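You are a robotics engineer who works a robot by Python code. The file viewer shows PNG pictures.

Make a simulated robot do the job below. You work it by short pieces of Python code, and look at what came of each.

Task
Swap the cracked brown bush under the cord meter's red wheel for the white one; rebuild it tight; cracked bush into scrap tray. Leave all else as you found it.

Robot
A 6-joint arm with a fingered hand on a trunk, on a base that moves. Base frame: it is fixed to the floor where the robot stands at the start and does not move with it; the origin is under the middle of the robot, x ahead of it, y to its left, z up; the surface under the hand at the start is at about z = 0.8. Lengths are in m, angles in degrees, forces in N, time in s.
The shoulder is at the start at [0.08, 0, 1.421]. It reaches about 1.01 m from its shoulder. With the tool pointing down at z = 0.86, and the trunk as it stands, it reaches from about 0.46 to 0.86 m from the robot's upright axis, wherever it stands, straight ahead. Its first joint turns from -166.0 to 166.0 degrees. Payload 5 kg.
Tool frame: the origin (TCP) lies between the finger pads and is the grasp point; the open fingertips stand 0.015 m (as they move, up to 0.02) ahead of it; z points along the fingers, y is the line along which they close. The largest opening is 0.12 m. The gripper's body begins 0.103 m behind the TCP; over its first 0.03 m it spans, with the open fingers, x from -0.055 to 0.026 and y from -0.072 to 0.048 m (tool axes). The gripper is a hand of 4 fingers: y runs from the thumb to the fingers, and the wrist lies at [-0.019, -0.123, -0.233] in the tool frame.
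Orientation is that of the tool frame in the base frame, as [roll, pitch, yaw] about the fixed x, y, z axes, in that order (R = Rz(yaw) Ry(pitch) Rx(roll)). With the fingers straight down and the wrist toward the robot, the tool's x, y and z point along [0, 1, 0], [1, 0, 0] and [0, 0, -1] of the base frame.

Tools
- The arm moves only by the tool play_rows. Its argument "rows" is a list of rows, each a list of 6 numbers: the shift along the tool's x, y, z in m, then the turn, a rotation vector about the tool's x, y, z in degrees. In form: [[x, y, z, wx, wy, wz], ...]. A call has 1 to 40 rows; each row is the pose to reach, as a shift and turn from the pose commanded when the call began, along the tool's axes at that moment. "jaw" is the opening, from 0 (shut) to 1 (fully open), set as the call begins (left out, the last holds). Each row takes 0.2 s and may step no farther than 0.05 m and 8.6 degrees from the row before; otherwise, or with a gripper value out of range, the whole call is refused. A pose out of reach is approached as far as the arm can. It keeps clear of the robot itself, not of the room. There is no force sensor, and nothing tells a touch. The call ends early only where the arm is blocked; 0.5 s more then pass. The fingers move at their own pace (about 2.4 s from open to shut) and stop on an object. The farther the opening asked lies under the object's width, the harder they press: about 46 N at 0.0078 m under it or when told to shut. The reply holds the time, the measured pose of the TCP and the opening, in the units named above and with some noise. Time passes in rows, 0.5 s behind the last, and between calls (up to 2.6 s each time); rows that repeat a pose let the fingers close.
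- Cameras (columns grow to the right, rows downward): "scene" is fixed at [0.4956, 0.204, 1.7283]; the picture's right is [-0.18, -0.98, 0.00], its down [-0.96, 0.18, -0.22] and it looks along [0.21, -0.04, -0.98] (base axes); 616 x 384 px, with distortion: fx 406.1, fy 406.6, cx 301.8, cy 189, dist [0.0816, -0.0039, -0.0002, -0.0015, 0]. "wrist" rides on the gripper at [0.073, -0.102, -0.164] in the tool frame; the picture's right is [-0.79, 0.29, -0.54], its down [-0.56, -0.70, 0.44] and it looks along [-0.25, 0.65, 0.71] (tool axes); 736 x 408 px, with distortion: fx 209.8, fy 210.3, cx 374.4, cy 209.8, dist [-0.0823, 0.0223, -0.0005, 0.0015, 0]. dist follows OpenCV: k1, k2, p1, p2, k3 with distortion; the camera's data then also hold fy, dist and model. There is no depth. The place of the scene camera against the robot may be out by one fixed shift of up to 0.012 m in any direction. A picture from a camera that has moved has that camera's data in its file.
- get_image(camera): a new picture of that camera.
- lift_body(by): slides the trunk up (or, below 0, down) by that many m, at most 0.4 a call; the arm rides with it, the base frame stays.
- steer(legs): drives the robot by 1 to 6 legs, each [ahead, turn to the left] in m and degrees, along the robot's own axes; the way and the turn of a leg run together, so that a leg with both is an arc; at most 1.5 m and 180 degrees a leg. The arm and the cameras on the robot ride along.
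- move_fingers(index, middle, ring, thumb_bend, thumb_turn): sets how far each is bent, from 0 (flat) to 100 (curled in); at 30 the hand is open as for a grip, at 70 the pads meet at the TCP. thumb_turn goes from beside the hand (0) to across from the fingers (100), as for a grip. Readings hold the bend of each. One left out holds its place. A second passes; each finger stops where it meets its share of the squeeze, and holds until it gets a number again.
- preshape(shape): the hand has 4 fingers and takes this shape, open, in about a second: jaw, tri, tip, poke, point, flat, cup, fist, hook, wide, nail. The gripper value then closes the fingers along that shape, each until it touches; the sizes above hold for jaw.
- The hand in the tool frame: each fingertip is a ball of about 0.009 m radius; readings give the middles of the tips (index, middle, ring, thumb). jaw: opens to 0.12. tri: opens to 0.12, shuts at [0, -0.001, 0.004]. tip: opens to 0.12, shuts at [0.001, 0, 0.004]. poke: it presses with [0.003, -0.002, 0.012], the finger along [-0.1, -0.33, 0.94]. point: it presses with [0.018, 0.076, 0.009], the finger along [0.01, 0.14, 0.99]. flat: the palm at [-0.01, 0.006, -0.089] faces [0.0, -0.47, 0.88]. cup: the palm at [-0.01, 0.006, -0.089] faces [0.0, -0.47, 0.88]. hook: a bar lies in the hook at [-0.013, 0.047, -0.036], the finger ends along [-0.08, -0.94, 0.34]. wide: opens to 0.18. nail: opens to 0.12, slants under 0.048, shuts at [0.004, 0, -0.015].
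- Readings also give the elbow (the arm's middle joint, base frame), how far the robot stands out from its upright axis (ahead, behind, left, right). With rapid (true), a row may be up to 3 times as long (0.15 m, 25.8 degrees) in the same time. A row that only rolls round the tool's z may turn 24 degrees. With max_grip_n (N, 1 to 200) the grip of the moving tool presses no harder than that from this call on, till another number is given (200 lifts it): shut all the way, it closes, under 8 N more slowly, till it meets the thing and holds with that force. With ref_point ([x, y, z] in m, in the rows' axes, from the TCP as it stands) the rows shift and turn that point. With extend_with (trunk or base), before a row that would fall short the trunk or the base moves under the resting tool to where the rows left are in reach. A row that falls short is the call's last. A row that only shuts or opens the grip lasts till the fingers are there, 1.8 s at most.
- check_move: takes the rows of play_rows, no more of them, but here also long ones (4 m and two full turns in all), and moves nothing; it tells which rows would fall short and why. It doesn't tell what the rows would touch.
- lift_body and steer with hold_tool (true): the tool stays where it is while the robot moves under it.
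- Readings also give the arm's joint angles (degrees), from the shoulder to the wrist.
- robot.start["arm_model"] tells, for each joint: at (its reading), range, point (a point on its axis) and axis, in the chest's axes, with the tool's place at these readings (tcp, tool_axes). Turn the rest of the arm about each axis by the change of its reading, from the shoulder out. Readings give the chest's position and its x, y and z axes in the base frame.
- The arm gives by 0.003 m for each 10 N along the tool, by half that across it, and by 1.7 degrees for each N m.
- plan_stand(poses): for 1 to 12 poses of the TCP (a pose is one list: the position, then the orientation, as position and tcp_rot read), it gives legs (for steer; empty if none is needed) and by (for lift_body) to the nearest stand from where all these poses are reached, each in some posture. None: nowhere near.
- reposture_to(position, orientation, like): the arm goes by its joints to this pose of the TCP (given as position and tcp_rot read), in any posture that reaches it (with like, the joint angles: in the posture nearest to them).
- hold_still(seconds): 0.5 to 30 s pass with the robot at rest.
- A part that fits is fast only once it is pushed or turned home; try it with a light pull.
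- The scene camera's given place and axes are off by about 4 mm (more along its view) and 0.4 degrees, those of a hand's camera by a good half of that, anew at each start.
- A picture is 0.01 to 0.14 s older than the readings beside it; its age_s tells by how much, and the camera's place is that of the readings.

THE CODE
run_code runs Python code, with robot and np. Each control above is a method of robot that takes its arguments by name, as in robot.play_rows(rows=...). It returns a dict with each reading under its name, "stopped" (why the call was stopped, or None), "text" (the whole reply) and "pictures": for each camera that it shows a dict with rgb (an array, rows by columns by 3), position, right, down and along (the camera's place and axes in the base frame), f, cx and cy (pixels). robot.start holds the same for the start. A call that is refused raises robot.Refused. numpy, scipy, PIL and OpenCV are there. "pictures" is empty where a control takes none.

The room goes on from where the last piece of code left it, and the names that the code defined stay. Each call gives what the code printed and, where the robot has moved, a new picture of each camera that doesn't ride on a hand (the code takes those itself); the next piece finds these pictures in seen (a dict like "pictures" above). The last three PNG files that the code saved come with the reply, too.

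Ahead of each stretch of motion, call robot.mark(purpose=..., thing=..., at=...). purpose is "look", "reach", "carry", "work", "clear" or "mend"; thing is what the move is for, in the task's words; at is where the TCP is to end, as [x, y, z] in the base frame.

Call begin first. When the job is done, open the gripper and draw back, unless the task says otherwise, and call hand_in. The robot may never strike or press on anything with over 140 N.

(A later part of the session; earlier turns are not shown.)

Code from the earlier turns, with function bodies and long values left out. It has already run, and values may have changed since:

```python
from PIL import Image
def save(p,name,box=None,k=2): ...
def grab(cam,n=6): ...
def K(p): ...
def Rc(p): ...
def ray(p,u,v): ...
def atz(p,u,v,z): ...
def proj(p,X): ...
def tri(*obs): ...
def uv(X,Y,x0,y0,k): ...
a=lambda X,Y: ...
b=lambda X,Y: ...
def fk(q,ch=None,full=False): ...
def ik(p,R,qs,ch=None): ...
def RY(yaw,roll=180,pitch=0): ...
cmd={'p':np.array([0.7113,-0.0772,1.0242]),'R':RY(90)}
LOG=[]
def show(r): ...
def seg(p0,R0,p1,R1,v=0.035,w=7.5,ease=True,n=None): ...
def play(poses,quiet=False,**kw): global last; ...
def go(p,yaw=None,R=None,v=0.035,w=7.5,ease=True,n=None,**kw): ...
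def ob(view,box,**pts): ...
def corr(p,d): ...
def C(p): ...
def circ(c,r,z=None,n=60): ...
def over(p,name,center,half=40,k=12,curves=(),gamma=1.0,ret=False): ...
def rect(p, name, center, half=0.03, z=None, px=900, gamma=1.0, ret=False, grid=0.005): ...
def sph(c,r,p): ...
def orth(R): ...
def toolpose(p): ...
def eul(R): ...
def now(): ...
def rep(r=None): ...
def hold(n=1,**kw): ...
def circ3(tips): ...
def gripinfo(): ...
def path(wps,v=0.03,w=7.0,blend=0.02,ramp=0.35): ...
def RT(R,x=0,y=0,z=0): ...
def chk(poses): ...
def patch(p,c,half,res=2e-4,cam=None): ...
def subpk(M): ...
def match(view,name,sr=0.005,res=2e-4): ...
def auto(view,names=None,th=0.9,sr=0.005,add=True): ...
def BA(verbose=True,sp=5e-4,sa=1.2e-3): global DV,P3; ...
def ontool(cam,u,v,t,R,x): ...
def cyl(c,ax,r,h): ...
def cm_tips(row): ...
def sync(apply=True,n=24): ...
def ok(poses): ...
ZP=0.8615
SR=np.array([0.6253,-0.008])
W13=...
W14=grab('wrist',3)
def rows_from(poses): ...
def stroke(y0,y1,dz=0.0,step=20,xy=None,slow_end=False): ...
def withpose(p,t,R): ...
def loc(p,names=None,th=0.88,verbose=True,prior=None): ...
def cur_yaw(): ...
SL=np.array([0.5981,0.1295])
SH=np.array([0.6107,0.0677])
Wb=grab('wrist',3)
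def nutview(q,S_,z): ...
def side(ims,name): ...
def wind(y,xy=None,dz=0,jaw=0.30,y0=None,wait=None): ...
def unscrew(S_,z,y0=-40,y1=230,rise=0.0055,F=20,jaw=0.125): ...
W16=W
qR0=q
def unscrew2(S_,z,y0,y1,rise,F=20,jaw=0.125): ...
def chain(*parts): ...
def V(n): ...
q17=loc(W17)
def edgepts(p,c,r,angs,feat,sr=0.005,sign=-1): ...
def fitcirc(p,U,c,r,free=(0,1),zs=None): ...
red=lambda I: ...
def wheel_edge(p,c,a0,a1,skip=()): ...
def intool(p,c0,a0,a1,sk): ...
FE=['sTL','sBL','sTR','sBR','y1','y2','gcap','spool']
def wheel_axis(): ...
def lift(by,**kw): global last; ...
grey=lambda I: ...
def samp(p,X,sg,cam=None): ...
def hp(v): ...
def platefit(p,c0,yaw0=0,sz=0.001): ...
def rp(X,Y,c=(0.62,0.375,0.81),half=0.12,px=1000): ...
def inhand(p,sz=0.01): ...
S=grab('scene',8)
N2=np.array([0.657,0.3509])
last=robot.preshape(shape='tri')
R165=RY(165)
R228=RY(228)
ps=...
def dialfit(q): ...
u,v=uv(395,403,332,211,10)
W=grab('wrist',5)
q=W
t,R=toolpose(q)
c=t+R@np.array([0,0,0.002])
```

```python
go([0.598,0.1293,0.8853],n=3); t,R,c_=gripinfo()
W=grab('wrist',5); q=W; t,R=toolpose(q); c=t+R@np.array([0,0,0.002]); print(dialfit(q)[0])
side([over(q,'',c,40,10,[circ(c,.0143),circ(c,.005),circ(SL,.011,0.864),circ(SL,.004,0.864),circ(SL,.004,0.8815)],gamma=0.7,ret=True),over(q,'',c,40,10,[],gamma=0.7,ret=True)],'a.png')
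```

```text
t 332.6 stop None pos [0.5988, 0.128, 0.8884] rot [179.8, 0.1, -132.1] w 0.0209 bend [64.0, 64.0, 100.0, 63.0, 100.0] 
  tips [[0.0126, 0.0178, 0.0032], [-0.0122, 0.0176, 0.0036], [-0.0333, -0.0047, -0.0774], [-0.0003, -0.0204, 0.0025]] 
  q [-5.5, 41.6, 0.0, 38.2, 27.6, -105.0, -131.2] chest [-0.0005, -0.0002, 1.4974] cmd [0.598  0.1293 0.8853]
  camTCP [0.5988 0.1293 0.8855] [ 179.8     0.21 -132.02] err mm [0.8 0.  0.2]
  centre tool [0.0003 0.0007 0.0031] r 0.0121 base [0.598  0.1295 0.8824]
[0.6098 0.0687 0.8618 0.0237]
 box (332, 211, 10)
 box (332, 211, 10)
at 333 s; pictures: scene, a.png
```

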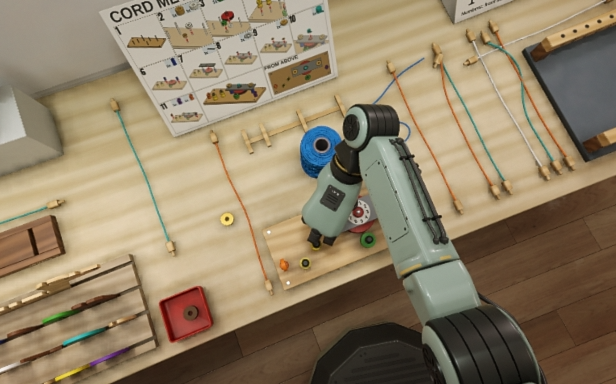

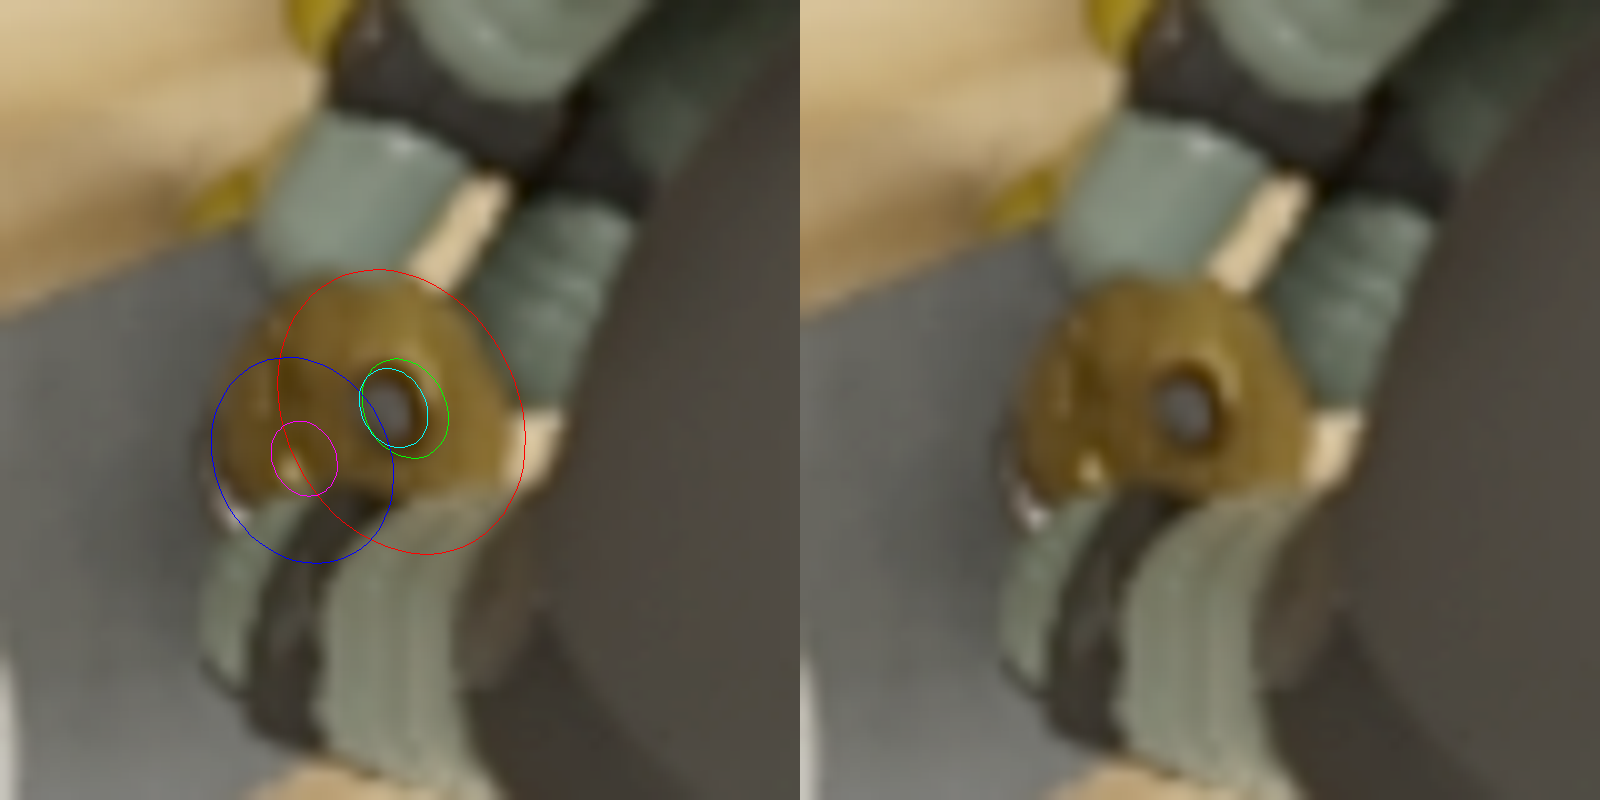

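```python
robot.mark(purpose='work',thing='screw the left nut down',at=[float(SL[0]),float(SL[1]),0.877])
ps=stroke(228,-40,-0.0018,step=22,xy=SL); assert ok(ps); r=play(ps,max_grip_n=20); t,R,c_=gripinfo()
W=grab('wrist',5); q=W; t,R=toolpose(q); c=t+R@np.array([0,0,0.002])
side([over(q,'',c,40,10,[circ(c,.0143),circ(c,.005),circ(SL,.011,0.864),circ(SL,.004,0.864),circ(SL,.004,0.8815)],gamma=0.7,ret=True),over(q,'',c,40,10,[],gamma=0.7,ret=True)],'a.png')
```

```text
t 336.7 stop None pos [0.5983, 0.13, 0.8865] rot [179.9, -0.3, -39.8] w 0.0208 bend [65.0, 65.0, 100.0, 63.0, 100.0] 
  tips [[0.0114, 0.0174, 0.0034], [-0.0117, 0.0168, 0.0025], [-0.0333, -0.0047, -0.0774], [0.0006, -0.02, 0.0032]] 
  q [-22.2, 42.1, 0.0, 37.0, -18.0, -111.7, 150.3] chest [-0.0014, 0.0005, 1.4966] cmd [0.5981 0.1295 0.8835]
  camTCP [0.5991 0.1301 0.8852] [-179.93   -0.25  -39.81] err mm [1.  0.6 1.7]
  centre tool [0.0003 0.0004 0.003 ] r 0.0114 base [0.5991 0.1296 0.8821]
 box (332, 211, 10)
 box (332, 211, 10)
at 337 s; pictures: scene, a.png
```

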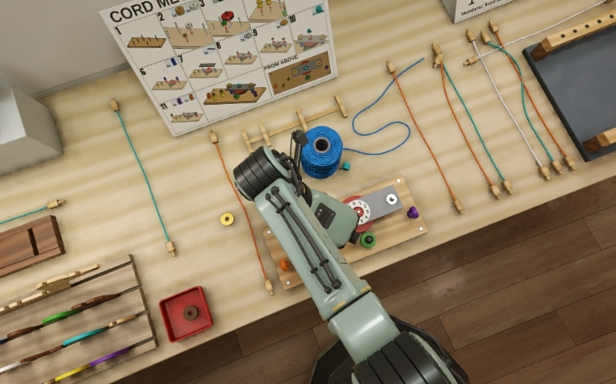

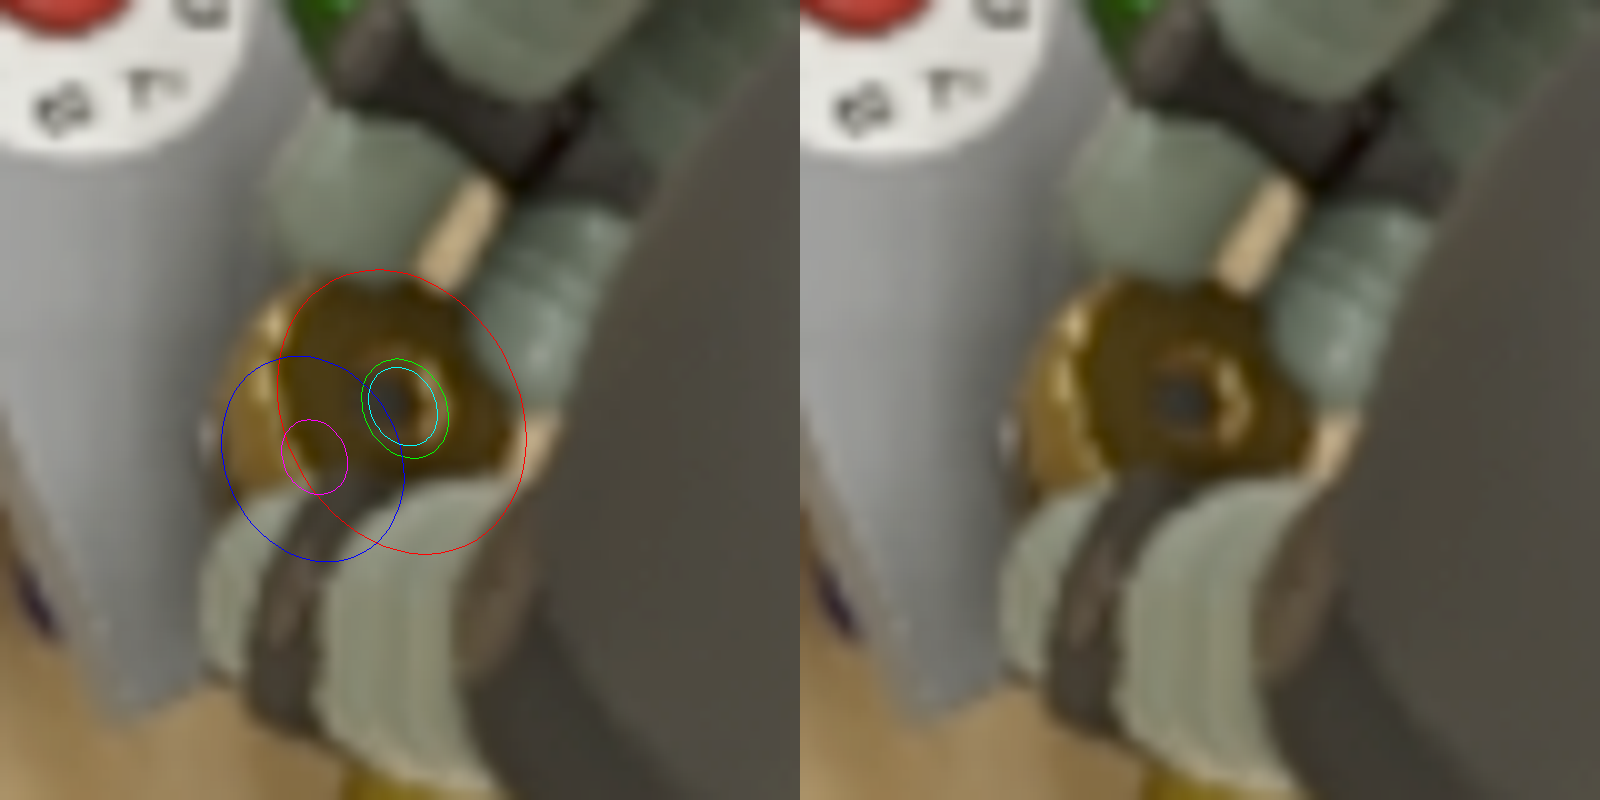

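```python
def screw(S_,z,y0,y1,dz,F=20,jaw=0.125,slow_end=False,step=22):
    r=wind(y0,xy=S_,dz=z-cmd['p'][2]); assert not r['stopped']
    r=hold(1,jaw=jaw,max_grip_n=F,quiet=True); w0=r['gripper_width']; z0=(r['position'][2]+now()[0][2])/2-cmd['p'][2]
    assert 0.016<w0<0.026,w0
    ps=stroke(y0,y1,dz,step=step,slow_end=slow_end); assert ok(ps); r=play(ps,quiet=True)
    t,R=now(); lag=(r['position'][2]+t[2])/2-cmd['p'][2]
    print('w',w0,r['gripper_width'],'tips',np.round(np.array(r['fingertips'])[[0,1,3]]*1e3,1).tolist(),'z err',round(z0,4),'lag',round(lag,4),'yaw',r['tcp_rot'][2],round(eul(R)[2],1),'stopped',r['stopped'])
    return grab('wrist',4)
def nv(q,S_):
    return over(q,'',np.r_[S_,0.88],30,10,[circ(S_,.004,0.8815),circ(S_,.011,0.864)],gamma=0.6,ret=True)
print(cur_yaw())
QL=[]
for z in (0.8830,0.8814,0.8799):
    QL.append(screw(SL,z,230,-40,-0.0016))
    if last['stopped']: break
side([nv(q,SL) for q in QL],'a.png')
```

```text
-40.00000000000001
w 0.0214 0.0211 tips [[11.6, 18.0, 4.8], [-12.4, 16.9, 2.6], [-0.4, -19.6, 2.7]] z err -0.0013 lag 0.0002 yaw -40.1 -39.9 stopped None
w 0.0231 0.0218 tips [[10.9, 17.6, 3.8], [-12.2, 19.1, 4.0], [0.8, -18.9, 1.7]] z err -0.0017 lag 0.0 yaw -40.1 -40.1 stopped None
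w 0.0223 0.022 tips [[12.2, 17.9, 4.2], [-11.9, 18.2, 2.9], [-1.3, -19.1, 2.5]] z err -0.0006 lag 0.0013 yaw -40.0 -40.0 stopped None
 box (342, 220, 10)
 box (344, 220, 10)
 box (345, 220, 10)
at 369 s; pictures: scene, a.png
```

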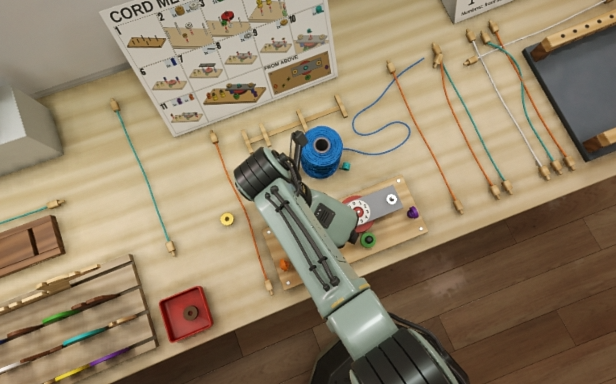

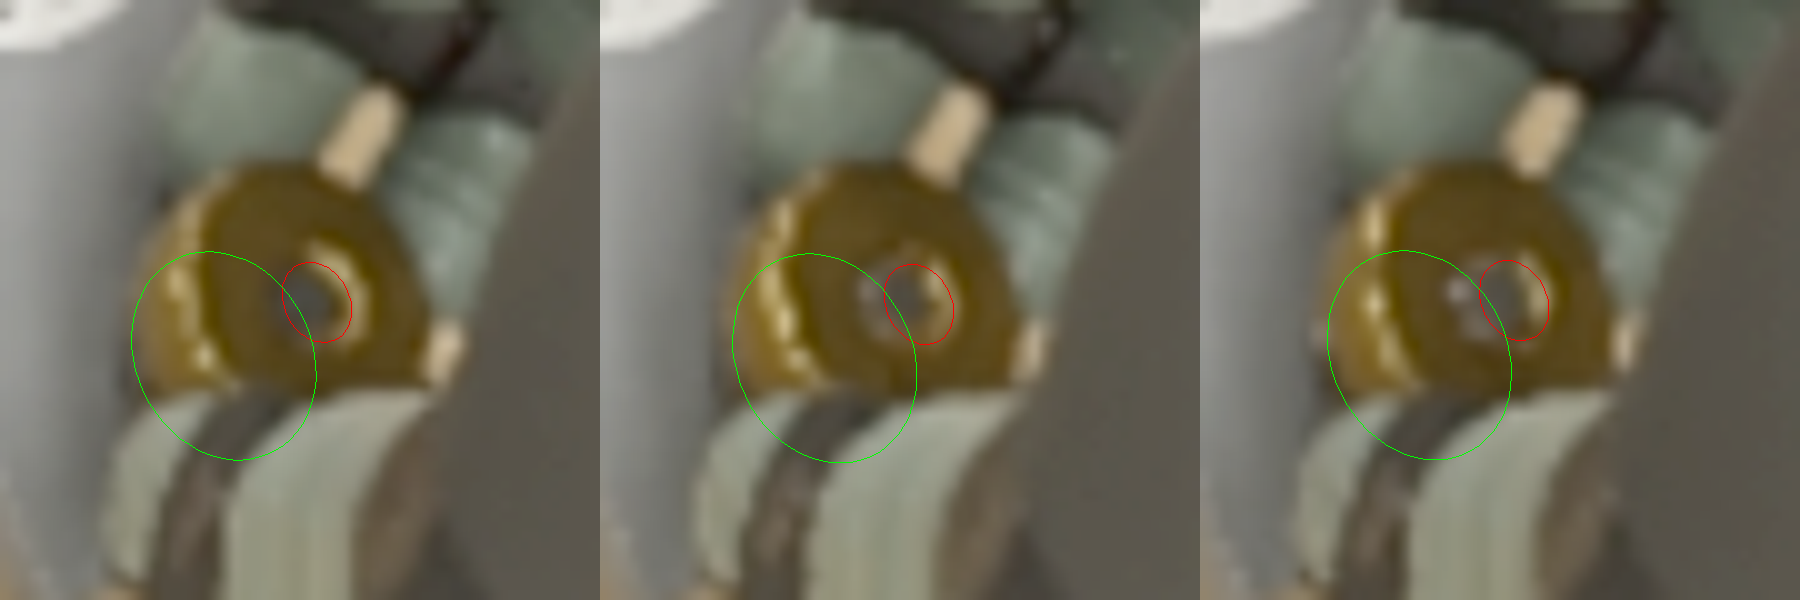

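```python
QL.append(screw(SL,0.8786,230,-40,-0.0014,slow_end=True))
side([nv(q,SL) for q in QL[-2:]],'a.png')
for p_,R_,r_ in LOG:
    if r_['shape']=='tri' and 20<r_['clock']<60 and r_['gripper_width']<0.03: print(r_['clock'],np.round(p_,4),np.round(eul(R_),1)[2],r_['tcp_rot'],r_['gripper_width'],(np.array(r_['fingertips'])[[0,1,3]]*1e3).round(1).tolist())
```

```text
w 0.0214 0.0203 tips [[12.2, 18.8, 4.0], [-11.0, 17.8, 3.9], [-2.6, -20.2, 2.6]] z err -0.0005 lag 0.0014 yaw -39.6 -39.6 stopped None
 box (345, 220, 10)
 box (344, 218, 10)
38.7 [0.5983 0.1291 0.8768] -10.0 [179.9, -0.1, -10.0] 0.0171 [[11.3, 16.4, 4.0], [-12.9, 16.9, 3.3], [0.5, -20.4, 2.9]]
42.3 [0.5983 0.1291 0.8778] -145.0 [-179.9, 0.0, -145.2] 0.0162 [[14.3, 14.8, 3.9], [-12.4, 15.9, 4.8], [-0.7, -20.4, 3.0]]
48.8 [0.5981 0.1295 0.8773] -10.0 [179.7, -0.1, -10.1] 0.0204 [[10.9, 18.1, 3.7], [-11.1, 17.4, 3.9], [0.9, -20.2, 2.8]]
52.7 [0.5981 0.1295 0.8828] -145.0 [179.9, 0.1, -145.0] 0.0192 [[11.5, 18.2, 4.0], [-11.1, 17.4, 3.9], [0.9, -20.2, 2.8]]
59.1 [0.5981 0.1295 0.8785] -10.0 [179.8, 0.1, -9.9] 0.0216 [[11.2, 18.0, 5.5], [-11.1, 18.6, 3.6], [-0.4, -20.6, 3.3]]
at 380 s; pictures: scene, a.png
```

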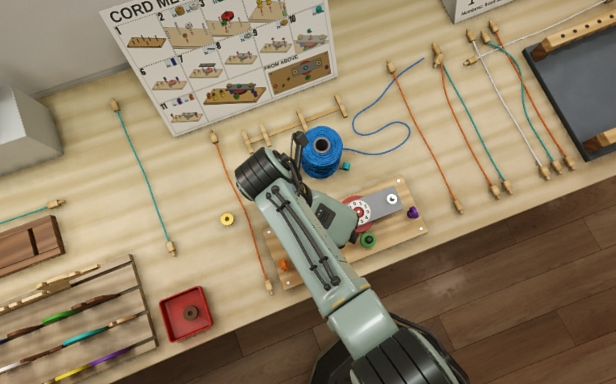

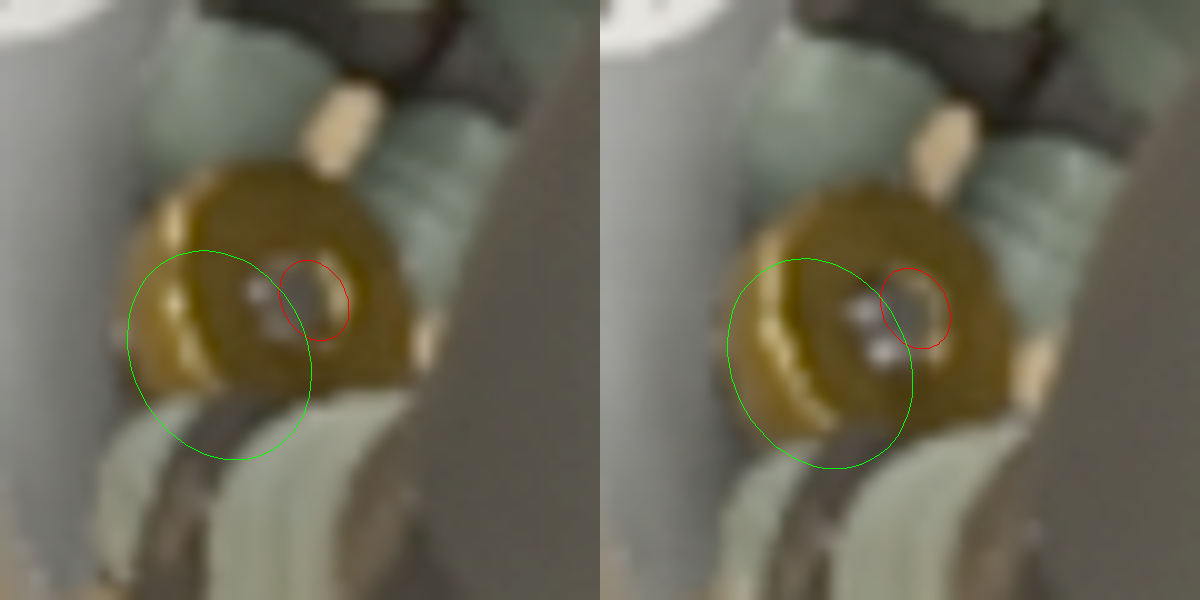

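```python
r=wind(110,xy=SL,dz=0.8772-cmd['p'][2]); 
r=hold(1,jaw=0.09,max_grip_n=35); qa=grab('wrist',4)
ps=stroke(110,50,0,step=10,slow_end=True); assert ok(ps); r=play(ps); rep(); qb=grab('wrist',4)
side([nv(qa,SL),nv(qb,SL),nv(q17,SL)],'a.png')
```

```text
t 384.8 stop None pos [0.5965, 0.1275, 0.8785] rot [-179.7, -0.1, 109.8] w 0.0255 bend [65.0, 65.0, 100.0, 60.0, 100.0] 
  tips [[0.0106, 0.0186, 0.0036], [-0.012, 0.0175, 0.0028], [-0.0338, -0.0078, -0.0729], [0.0013, -0.023, 0.003]] 
  q [-9.4, 5.0, 0.0, 94.2, 7.0, -63.2, -11.5] chest [-0.0013, -0.0005, 1.4983] cmd [0.5981 0.1295 0.8772]
t 387.2 stop None pos [0.5975, 0.1277, 0.8784] rot [-179.7, -0.1, 50.1] w 0.0185 bend [66.0, 67.0, 100.0, 62.0, 100.0] 
  tips [[0.0123, 0.0169, 0.0047], [-0.0115, 0.0153, 0.0029], [-0.0329, -0.0047, -0.0781], [0.0006, -0.0197, 0.0029]] 
  q [-24.9, 10.4, 0.0, 87.3, -33.1, -81.6, 65.0] chest [-0.0014, -0.0004, 1.4983] cmd [0.5981 0.1295 0.8772]
  camTCP [0.5981 0.1295 0.8764] [-179.69    0.03   50.25] err mm [ 0.  -0.  -0.8]
 box (344, 219, 10)
 box (345, 219, 10)
 box (285, 169, 10)
at 387 s; pictures: scene, a.png
```

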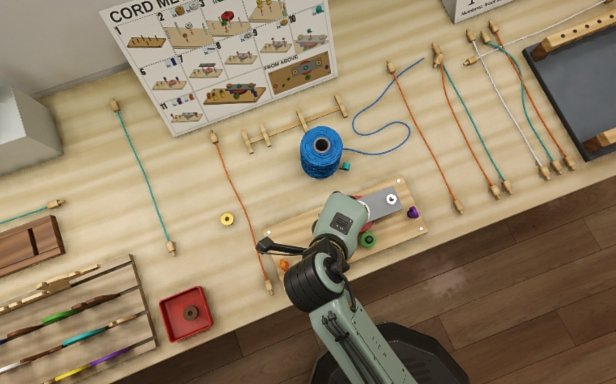

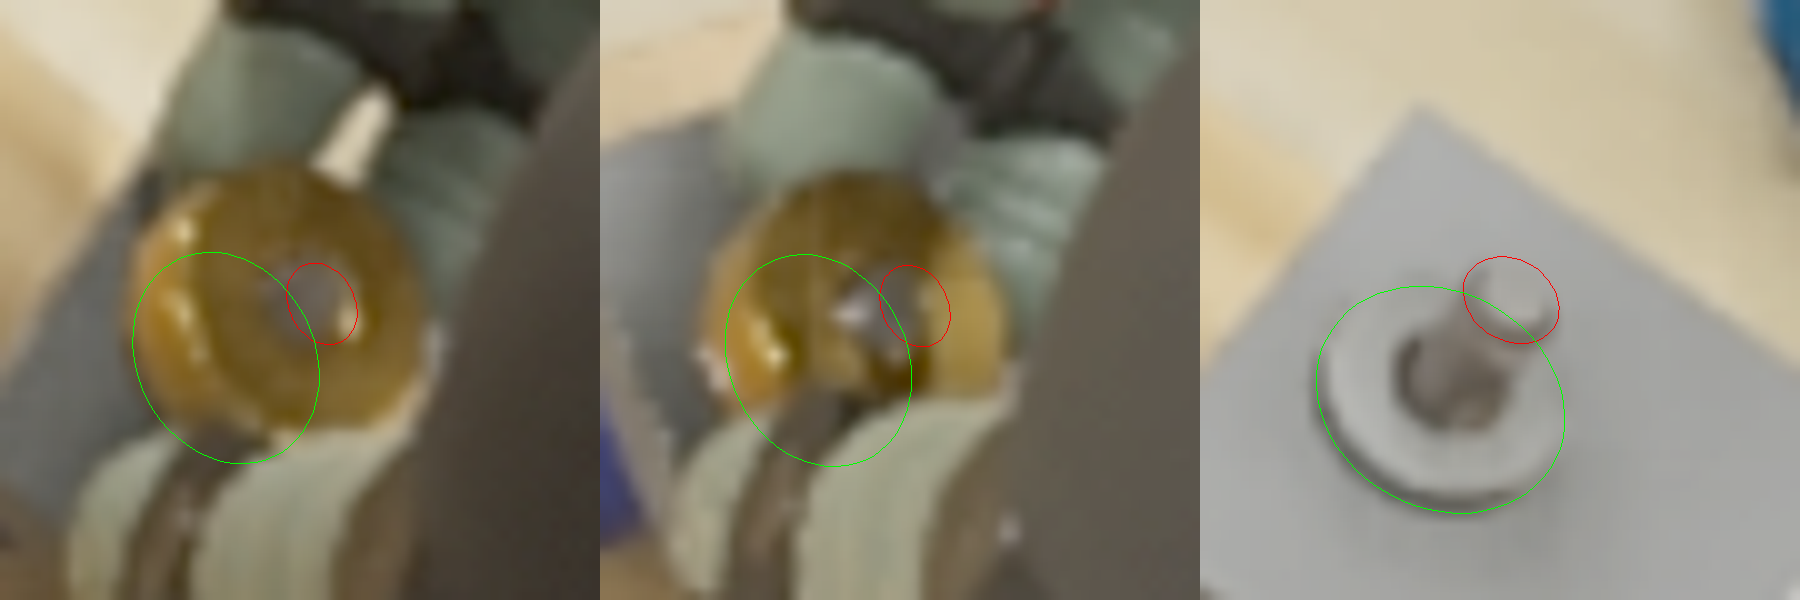

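```python
for k,v in list(globals().items()):
    if isinstance(v,dict) and 'rgb' in v and v['rgb'].shape[1]==736:
        t,R=toolpose(v)
        if t[2]<0.93 and (np.linalg.norm(t[:2]-SL)<0.03 or np.linalg.norm(t[:2]-SR)<0.03): print(k,t,np.round(eul(R),0))
    if isinstance(v,list) and len(v) and isinstance(v[0],dict) and 'rgb' in v[0]: print('list',k,len(v))
```

```text
W [0.5991 0.1301 0.8852] [-180.   -0.  -40.]
q [0.5991 0.1301 0.8852] [-180.   -0.  -40.]
W7 [0.6181 0.109  0.9072] [180. -26. 130.]
W8 [0.6191 0.1082 0.8779] [-180.  -26.  130.]
W12 [0.6146 0.1523 0.9225] [179.   2.  -1.]
W13 [0.599  0.1283 0.8779] [180.   0. -10.]
W14 [0.5983 0.1296 0.8771] [180.   0. -10.]
W15 [0.5986 0.1305 0.8784] [-180.    0. -145.]
q15 [0.5991 0.1277 0.8786] [-180.    0. -145.]
Wa [0.5978 0.1291 0.8779] [180.   0. -10.]
Wb [0.5975 0.1309 0.8767] [180.  -0. -10.]
Wc [0.5989 0.1291 0.8787] [ 180.    0. -145.]
qa [0.5978 0.1292 0.8769] [-180.    0.  110.]
qc [0.599  0.1308 0.8795] [ 180.    0. -145.]
W16 [ 0.6259 -0.0092  0.877 ] [180.  -0. -45.]
qR0 [ 0.6253 -0.0075  0.878 ] [180.  -0. -45.]
q15n [0.5991 0.1295 0.8778] [-180.    0. -145.]
list QL 4
qb [0.5981 0.1295 0.8764] [-180.    0.   50.]
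at 387 s; pictures: none, as the robot has not moved
```

```python
ps=stroke(50,-10,0,step=10,slow_end=True); assert ok(ps); r=play(ps); rep(); qc2=grab('wrist',6)
def nv2(q): return over(q,'',(373,248),24,12,[],gamma=0.6,ret=True)
side([nv2(W14),nv2(qc2),nv2(Wb)],'a.png')
```

```text
t 389.4 stop None pos [0.5975, 0.1298, 0.8778] rot [179.8, 0.0, -9.8] w 0.0191 bend [65.0, 68.0, 100.0, 62.0, 100.0] 
  tips [[0.0117, 0.018, 0.0019], [-0.0115, 0.0153, 0.0029], [-0.0329, -0.0047, -0.0781], [0.0034, -0.0196, 0.0019]] 
  q [-26.1, 30.8, 0.0, 56.0, -31.1, -108.2, 121.6] chest [-0.0012, 0.0009, 1.4976] cmd [0.5981 0.1295 0.8772]
  camTCP [0.5971 0.1297 0.8781] [179.69   0.26  -9.72] err mm [-1.   0.2  0.9]
 box (349, 224, 12)
 box (349, 224, 12)
 box (349, 224, 12)
at 389 s; pictures: scene, a.png
```

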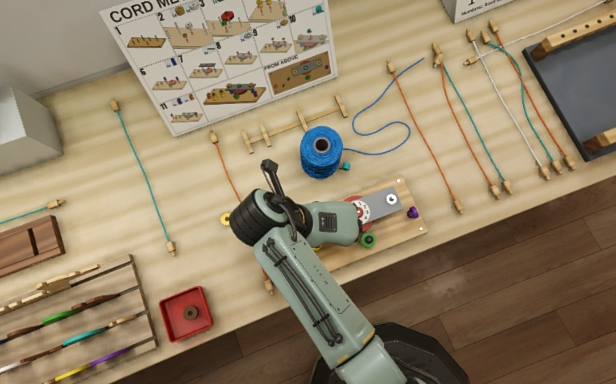

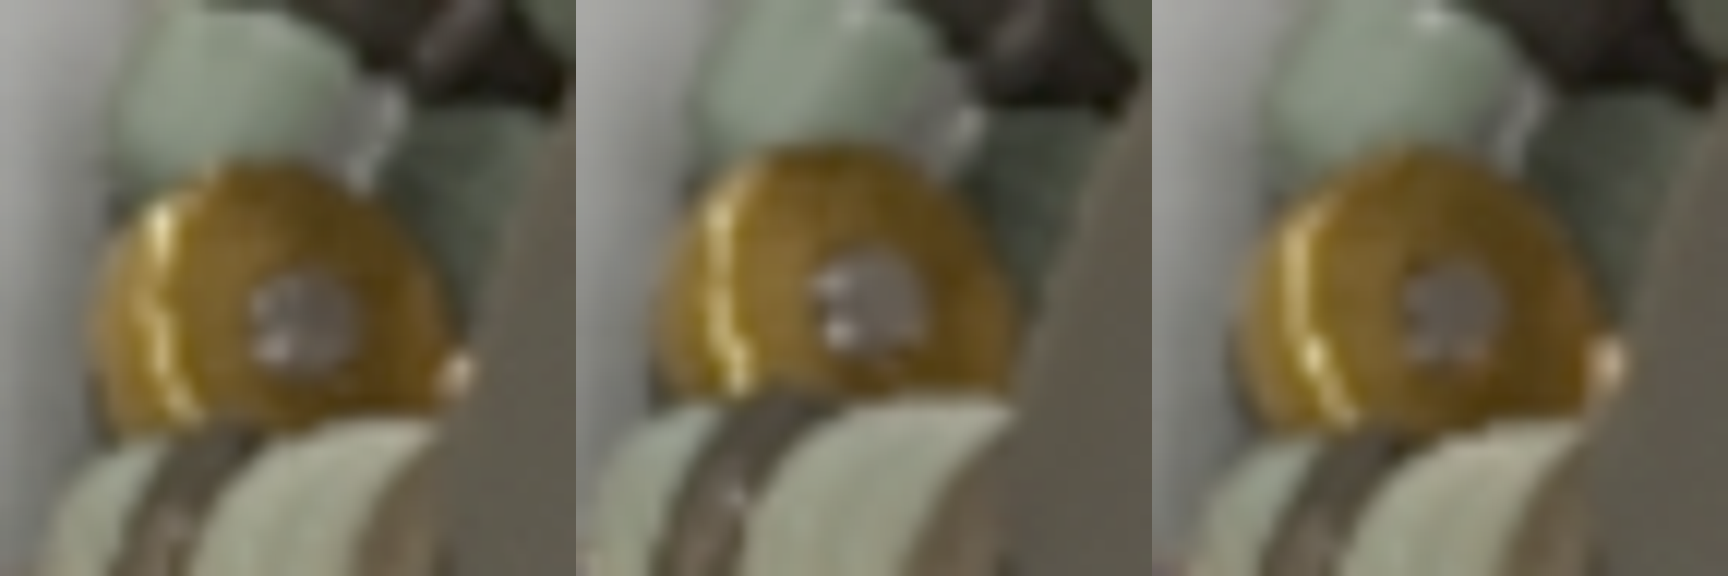

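```python
def lagy(n=8):
    ys=[eul(now()[1])[2] for i in range(n)]; 
    return round(((np.mean(ys)-cur_yaw()+180)%360)-180,2), round(((last['tcp_rot'][2]-cur_yaw()+180)%360)-180,2)
ps=stroke(-10,-40,0,step=10,slow_end=True); assert ok(ps); r=play(ps); print(lagy()); qd=grab('wrist',6)
side([nv2(QL[-1]),nv2(qd),nv2(qR0)],'a.png')
```

```text
t 391.3 stop None pos [0.5995, 0.1291, 0.8777] rot [179.9, 0.2, -39.5] w 0.0182 bend [66.0, 65.0, 100.0, 62.0, 100.0] 
  tips [[0.0127, 0.0156, 0.0025], [-0.0104, 0.0178, 0.0034], [-0.0329, -0.0047, -0.0781], [-0.0049, -0.0201, 0.0023]] 
  q [-22.0, 43.3, 0.0, 33.2, -17.6, -109.2, 150.4] chest [0.0007, 0.0001, 1.4978] cmd [0.5981 0.1295 0.8772]
(np.float64(0.65), np.float64(0.5))
 box (349, 224, 12)
 box (349, 224, 12)
 box (349, 224, 12)
at 391 s; pictures: scene, a.png
```

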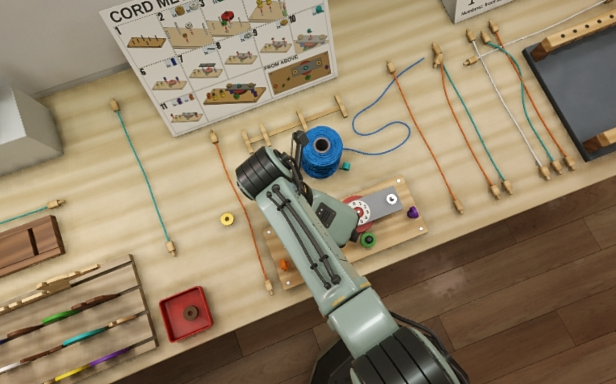

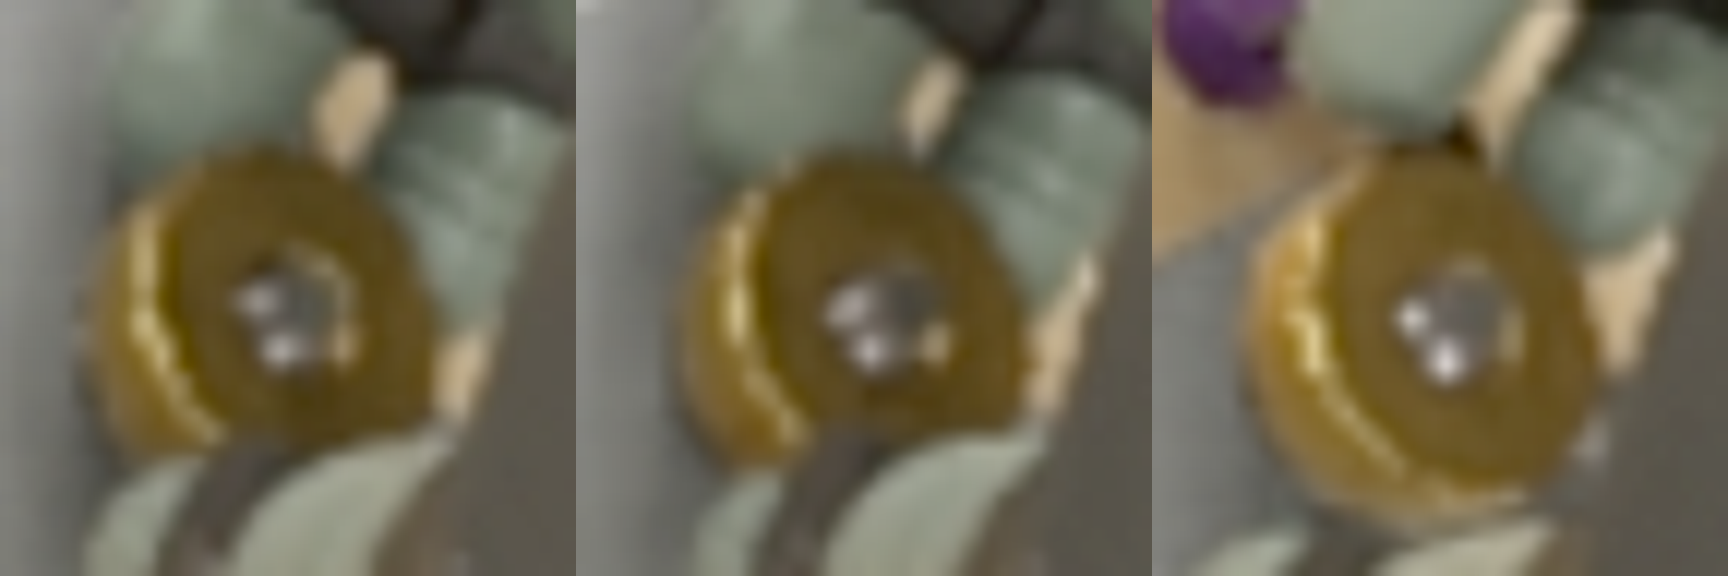

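```python
r=wind(115,xy=SL,dz=0.8776-cmd['p'][2]); 
r=hold(2,jaw=0.09,max_grip_n=35); print(lagy()); qa=grab('wrist',6)
ps=stroke(115,80,0,step=10,slow_end=True); assert ok(ps); r=play(ps); print(lagy()); qb=grab('wrist',6)
side([nv2(qa),nv2(qb)],'a.png')
```

```text
t 396.4 stop None pos [0.598, 0.1281, 0.8779] rot [-179.9, 0.0, 115.0] w 0.0251 bend [63.0, 63.0, 97.0, 62.0, 100.0] 
  tips [[0.0111, 0.0204, 0.0047], [-0.0105, 0.0204, 0.004], [-0.033, -0.0077, -0.0692], [-0.0001, -0.0222, 0.0032]] 
  q [-8.1, 5.6, 0.0, 93.6, 11.2, -64.0, -18.6] chest [-0.0002, -0.0005, 1.4976] cmd [0.5981 0.1295 0.8776]
(np.float64(-0.03), np.float64(-0.0))
t 398.3 stop None pos [0.5975, 0.1282, 0.879] rot [-179.7, 0.0, 80.5] w 0.0205 bend [65.0, 65.0, 100.0, 62.0, 100.0] 
  tips [[0.0111, 0.0166, 0.0041], [-0.0117, 0.0174, 0.0047], [-0.0333, -0.0055, -0.0746], [-0.0032, -0.0198, 0.003]] 
  q [-18.3, 5.0, 0.0, 94.2, -17.7, -67.0, 30.1] chest [-0.0006, -0.0001, 1.4976] cmd [0.5981 0.1295 0.8776]
(np.float64(0.41), np.float64(0.5))
 box (349, 224, 12)
 box (349, 224, 12)
at 398 s; pictures: scene, a.png
```

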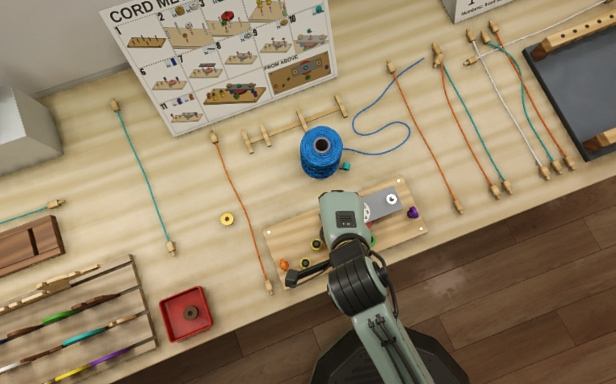

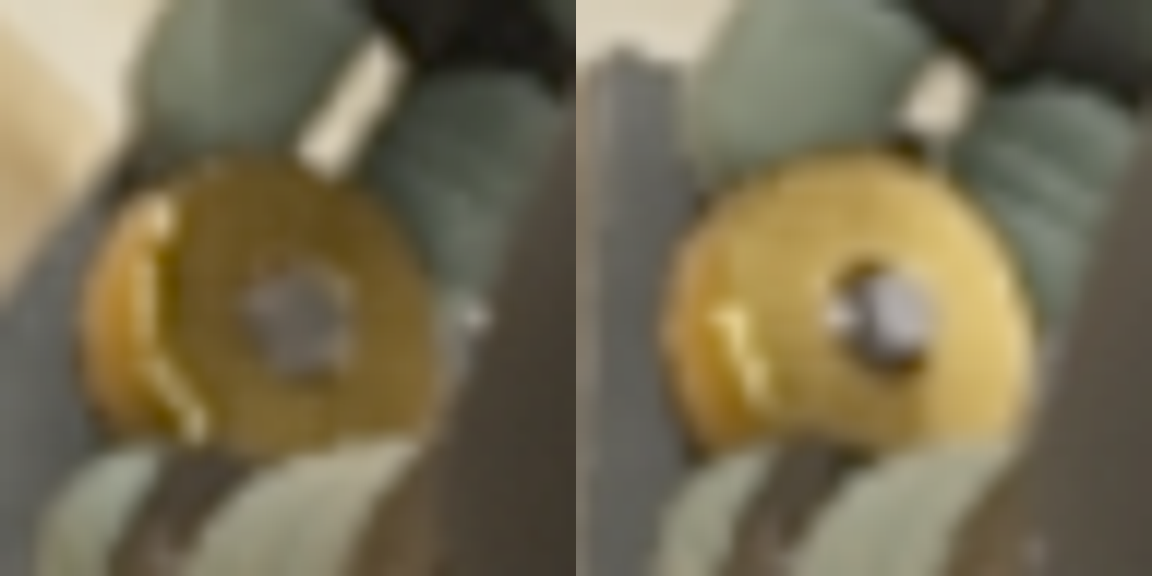

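```python
r=wind(115,xy=SL); show(r); qe=grab('wrist',10)
side([nv2(qa),nv2(qe)],'a.png')
```

```text
t 400.7 stop None pos [0.5985, 0.1294, 0.8784] rot [179.9, -0.1, 115.2] w 0.0375 bend [58.0, 57.0, 95.0, 57.0, 100.0] 
  tips [[0.011, 0.027, 0.0055], [-0.0109, 0.0272, 0.0051], [-0.0328, -0.009, -0.0652], [0.0002, -0.0281, 0.003]] 
  q [-8.1, 5.6, 0.0, 93.6, 11.3, -63.8, -18.7] chest [0.0003, -0.0001, 1.4976] cmd [0.5981 0.1295 0.8776]
 box (349, 224, 12)
 box (349, 224, 12)
at 401 s; pictures: scene, a.png
```

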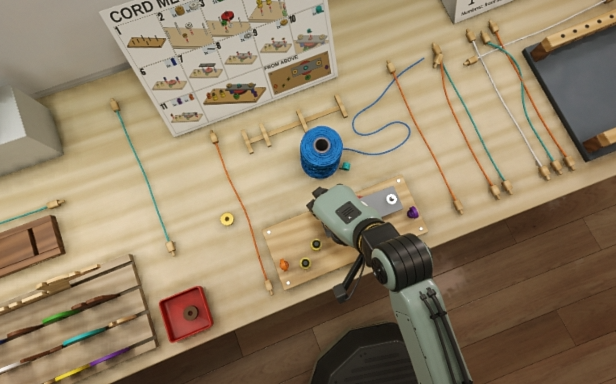

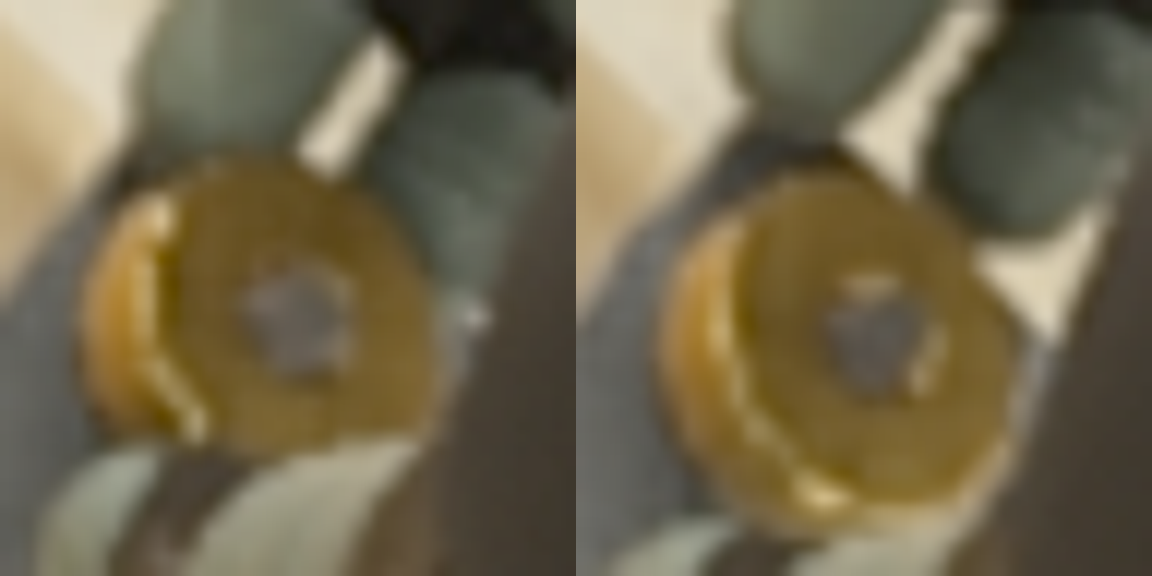

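```python
robot.mark(purpose='work',thing='tighten the left nut',at=[float(SL[0]),float(SL[1]),0.8776])
r=hold(1,jaw=0.05,max_grip_n=46,quiet=True)
def tq(): print(round(cur_yaw()),lagy(4),last['gripper_width'],np.round(np.array(last['fingertips'])[[0,1,3]]*1e3,1).tolist(),last['stopped'])
tq()
y=115
for i in range(3):
    play([(cmd['p'].copy(),RY(y-d)) for d in (4,9,13,15)],quiet=True); y-=15; tq()
qb=grab('wrist',6); side([nv2(qe),nv2(qb)],'a.png')
```

```text
115 (np.float64(0.05), np.float64(-0.0)) 0.0174 [[12.3, 16.6, 3.4], [-11.8, 17.1, 2.7], [-1.4, -20.5, 3.1]] None
100 (np.float64(0.33), np.float64(0.3)) 0.0164 [[5.8, 18.0, 4.2], [-12.9, 15.8, 3.2], [-4.6, -20.7, 3.1]] None
85 (np.float64(-0.1), np.float64(0.0)) 0.014 [[13.2, 19.5, 5.5], [-11.9, 10.6, 1.3], [-3.0, -17.3, 1.4]] None
70 (np.float64(-0.08), np.float64(-0.1)) 0.0133 [[14.0, 16.6, 4.5], [-12.8, 9.3, 0.6], [-7.2, -16.1, 0.5]] None
 box (349, 224, 12)
 box (349, 224, 12)
at 406 s; pictures: scene, a.png
```

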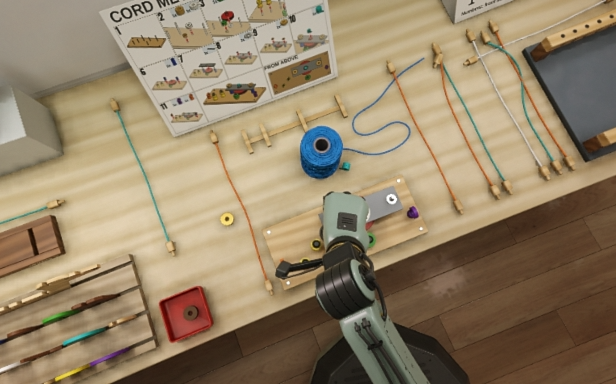

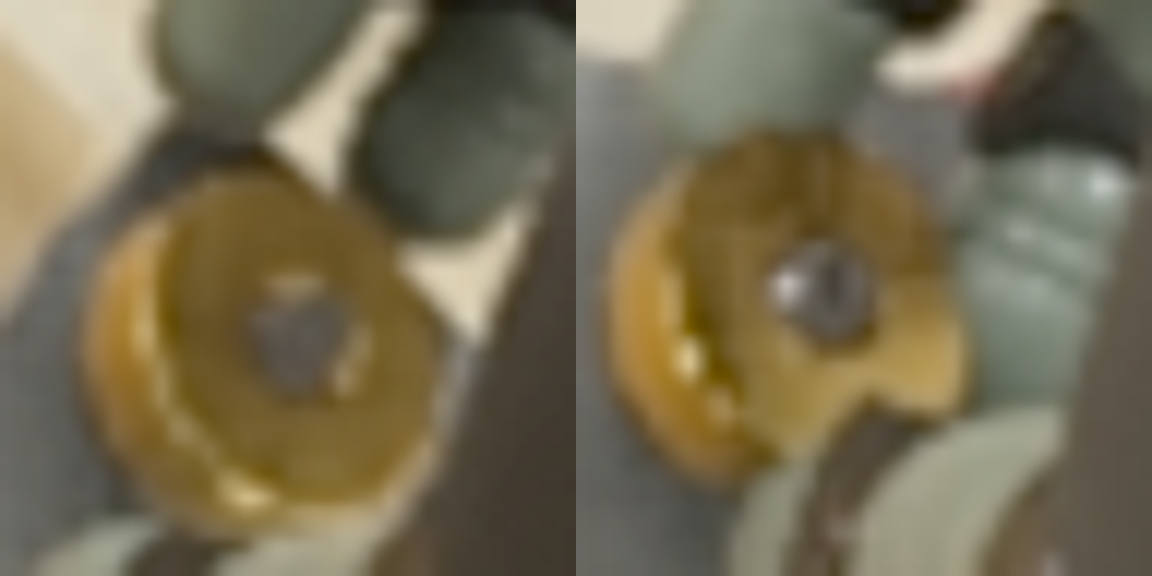

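```python
def nv3(q,S_,half=0.022):
    return rect(q,'',np.r_[S_,0.877],half,px=440,ret=True,grid=0.002,gamma=0.7)
ims=[nv3(x,SL) for x in QL]+[nv3(qd,SL),nv3(qR0,SR),nv3(W16,SR),nv3(W13,SL)]
o=Image.new('RGB',(1760,880))
for i,im in enumerate(ims): o.paste(im,((i%4)*440,(i//4)*440))
o.save('a.png')
```

```text
at 406 s; pictures: a.png
```

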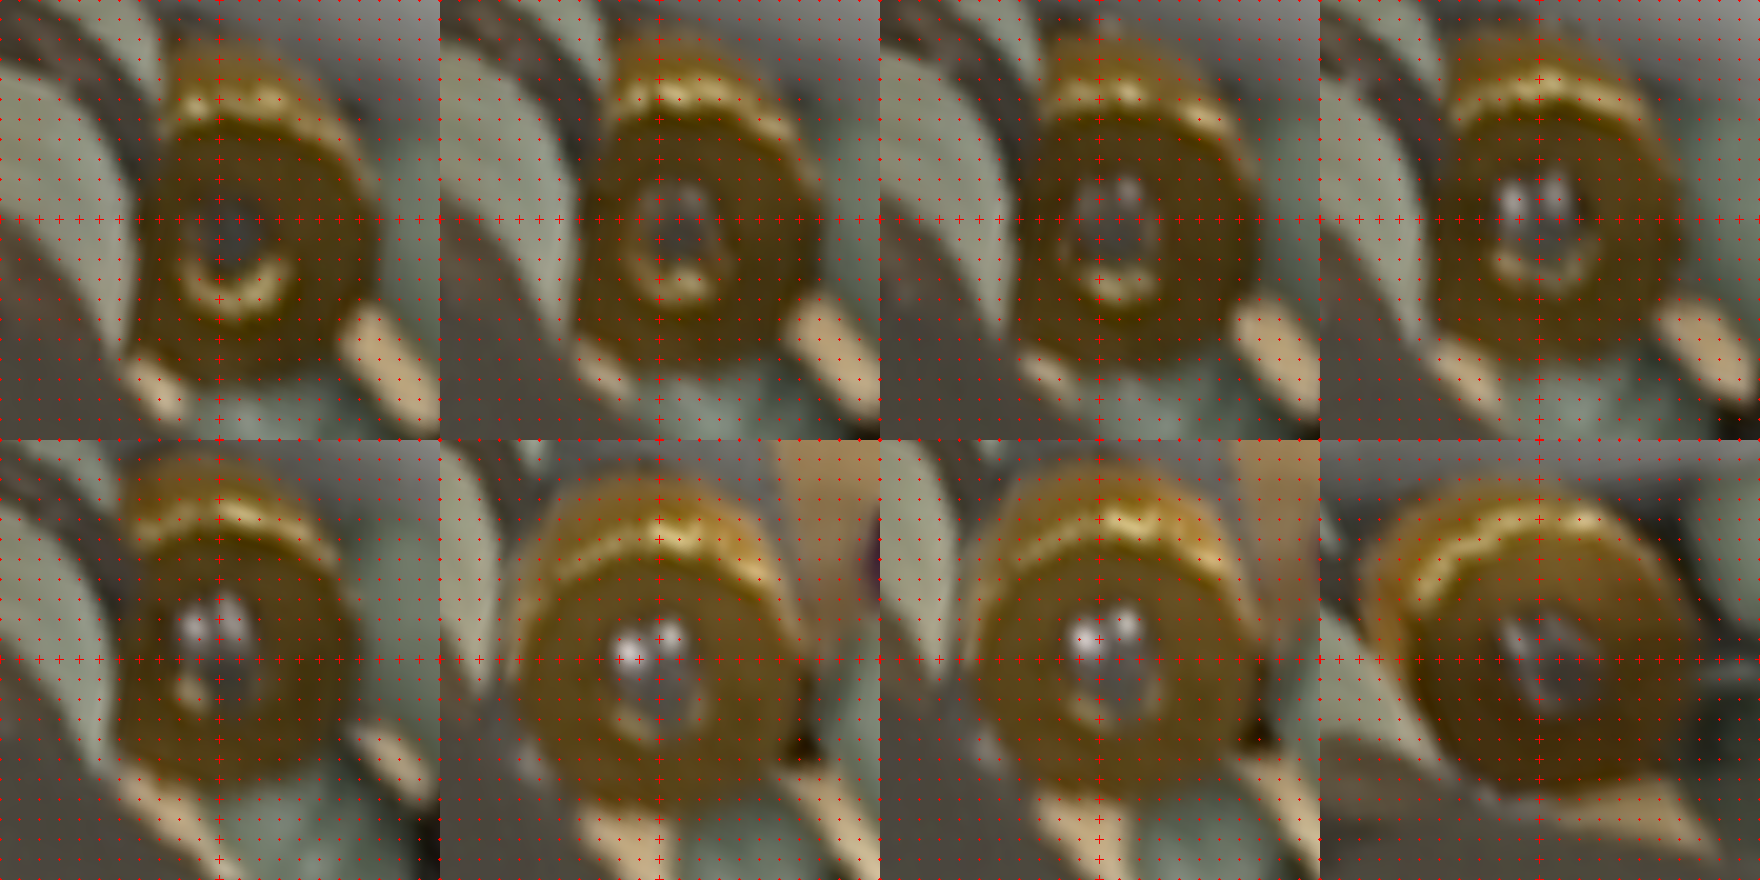

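```python
robot.mark(purpose='clear',thing='left nut',at=[float(SL[0]),float(SL[1]),0.91])
r=hold(1,jaw=0.32,quiet=True); print(r['gripper_width'])
R150=RY(150)
robot.mark(purpose='reach',thing='right nut',at=[float(N2[0]),float(N2[1]),0.8132])
ps=path([(np.r_[SL,0.912],RY(78)),((0.64,0.30,0.905),RY(138)),(np.r_[N2,0.865],R150),(np.r_[N2,0.832],R150)],v=0.035,w=8,blend=0.02)
assert ok(ps); play(ps,max_grip_n=20)
W=grab('wrist',5); q=W; t,R=toolpose(q); rep()
side([rect(q,'',np.r_[N2,0.812],0.03,px=800,ret=True),over(q,'',np.r_[N2,0.812],40,10,[circ(N2,.0143,0.812),circ(N2,.0143,0.804)],gamma=0.8,ret=True)],'a.png')
```

```text
0.0391
t 410.6 stop None pos [0.6561, 0.3502, 0.8324] rot [-179.8, -0.3, 150.3] w 0.0386 bend [57.0, 57.0, 95.0, 57.0, 100.0] 
  tips [[0.0127, 0.0287, 0.0053], [-0.011, 0.0283, 0.0051], [-0.0335, -0.0084, -0.066], [-0.0008, -0.0298, 0.0032]] 
  q [-23.7, 34.3, 0.0, 42.1, 28.4, -49.1, -50.0] chest [-0.0006, -0.0003, 1.4985] cmd [0.657  0.3509 0.832 ]
  camTCP [0.657  0.3522 0.8308] [-179.72   -0.24  150.28] err mm [-0.   1.3 -1.2]
 box (323, 217, 10)
at 411 s; pictures: scene, a.png
```

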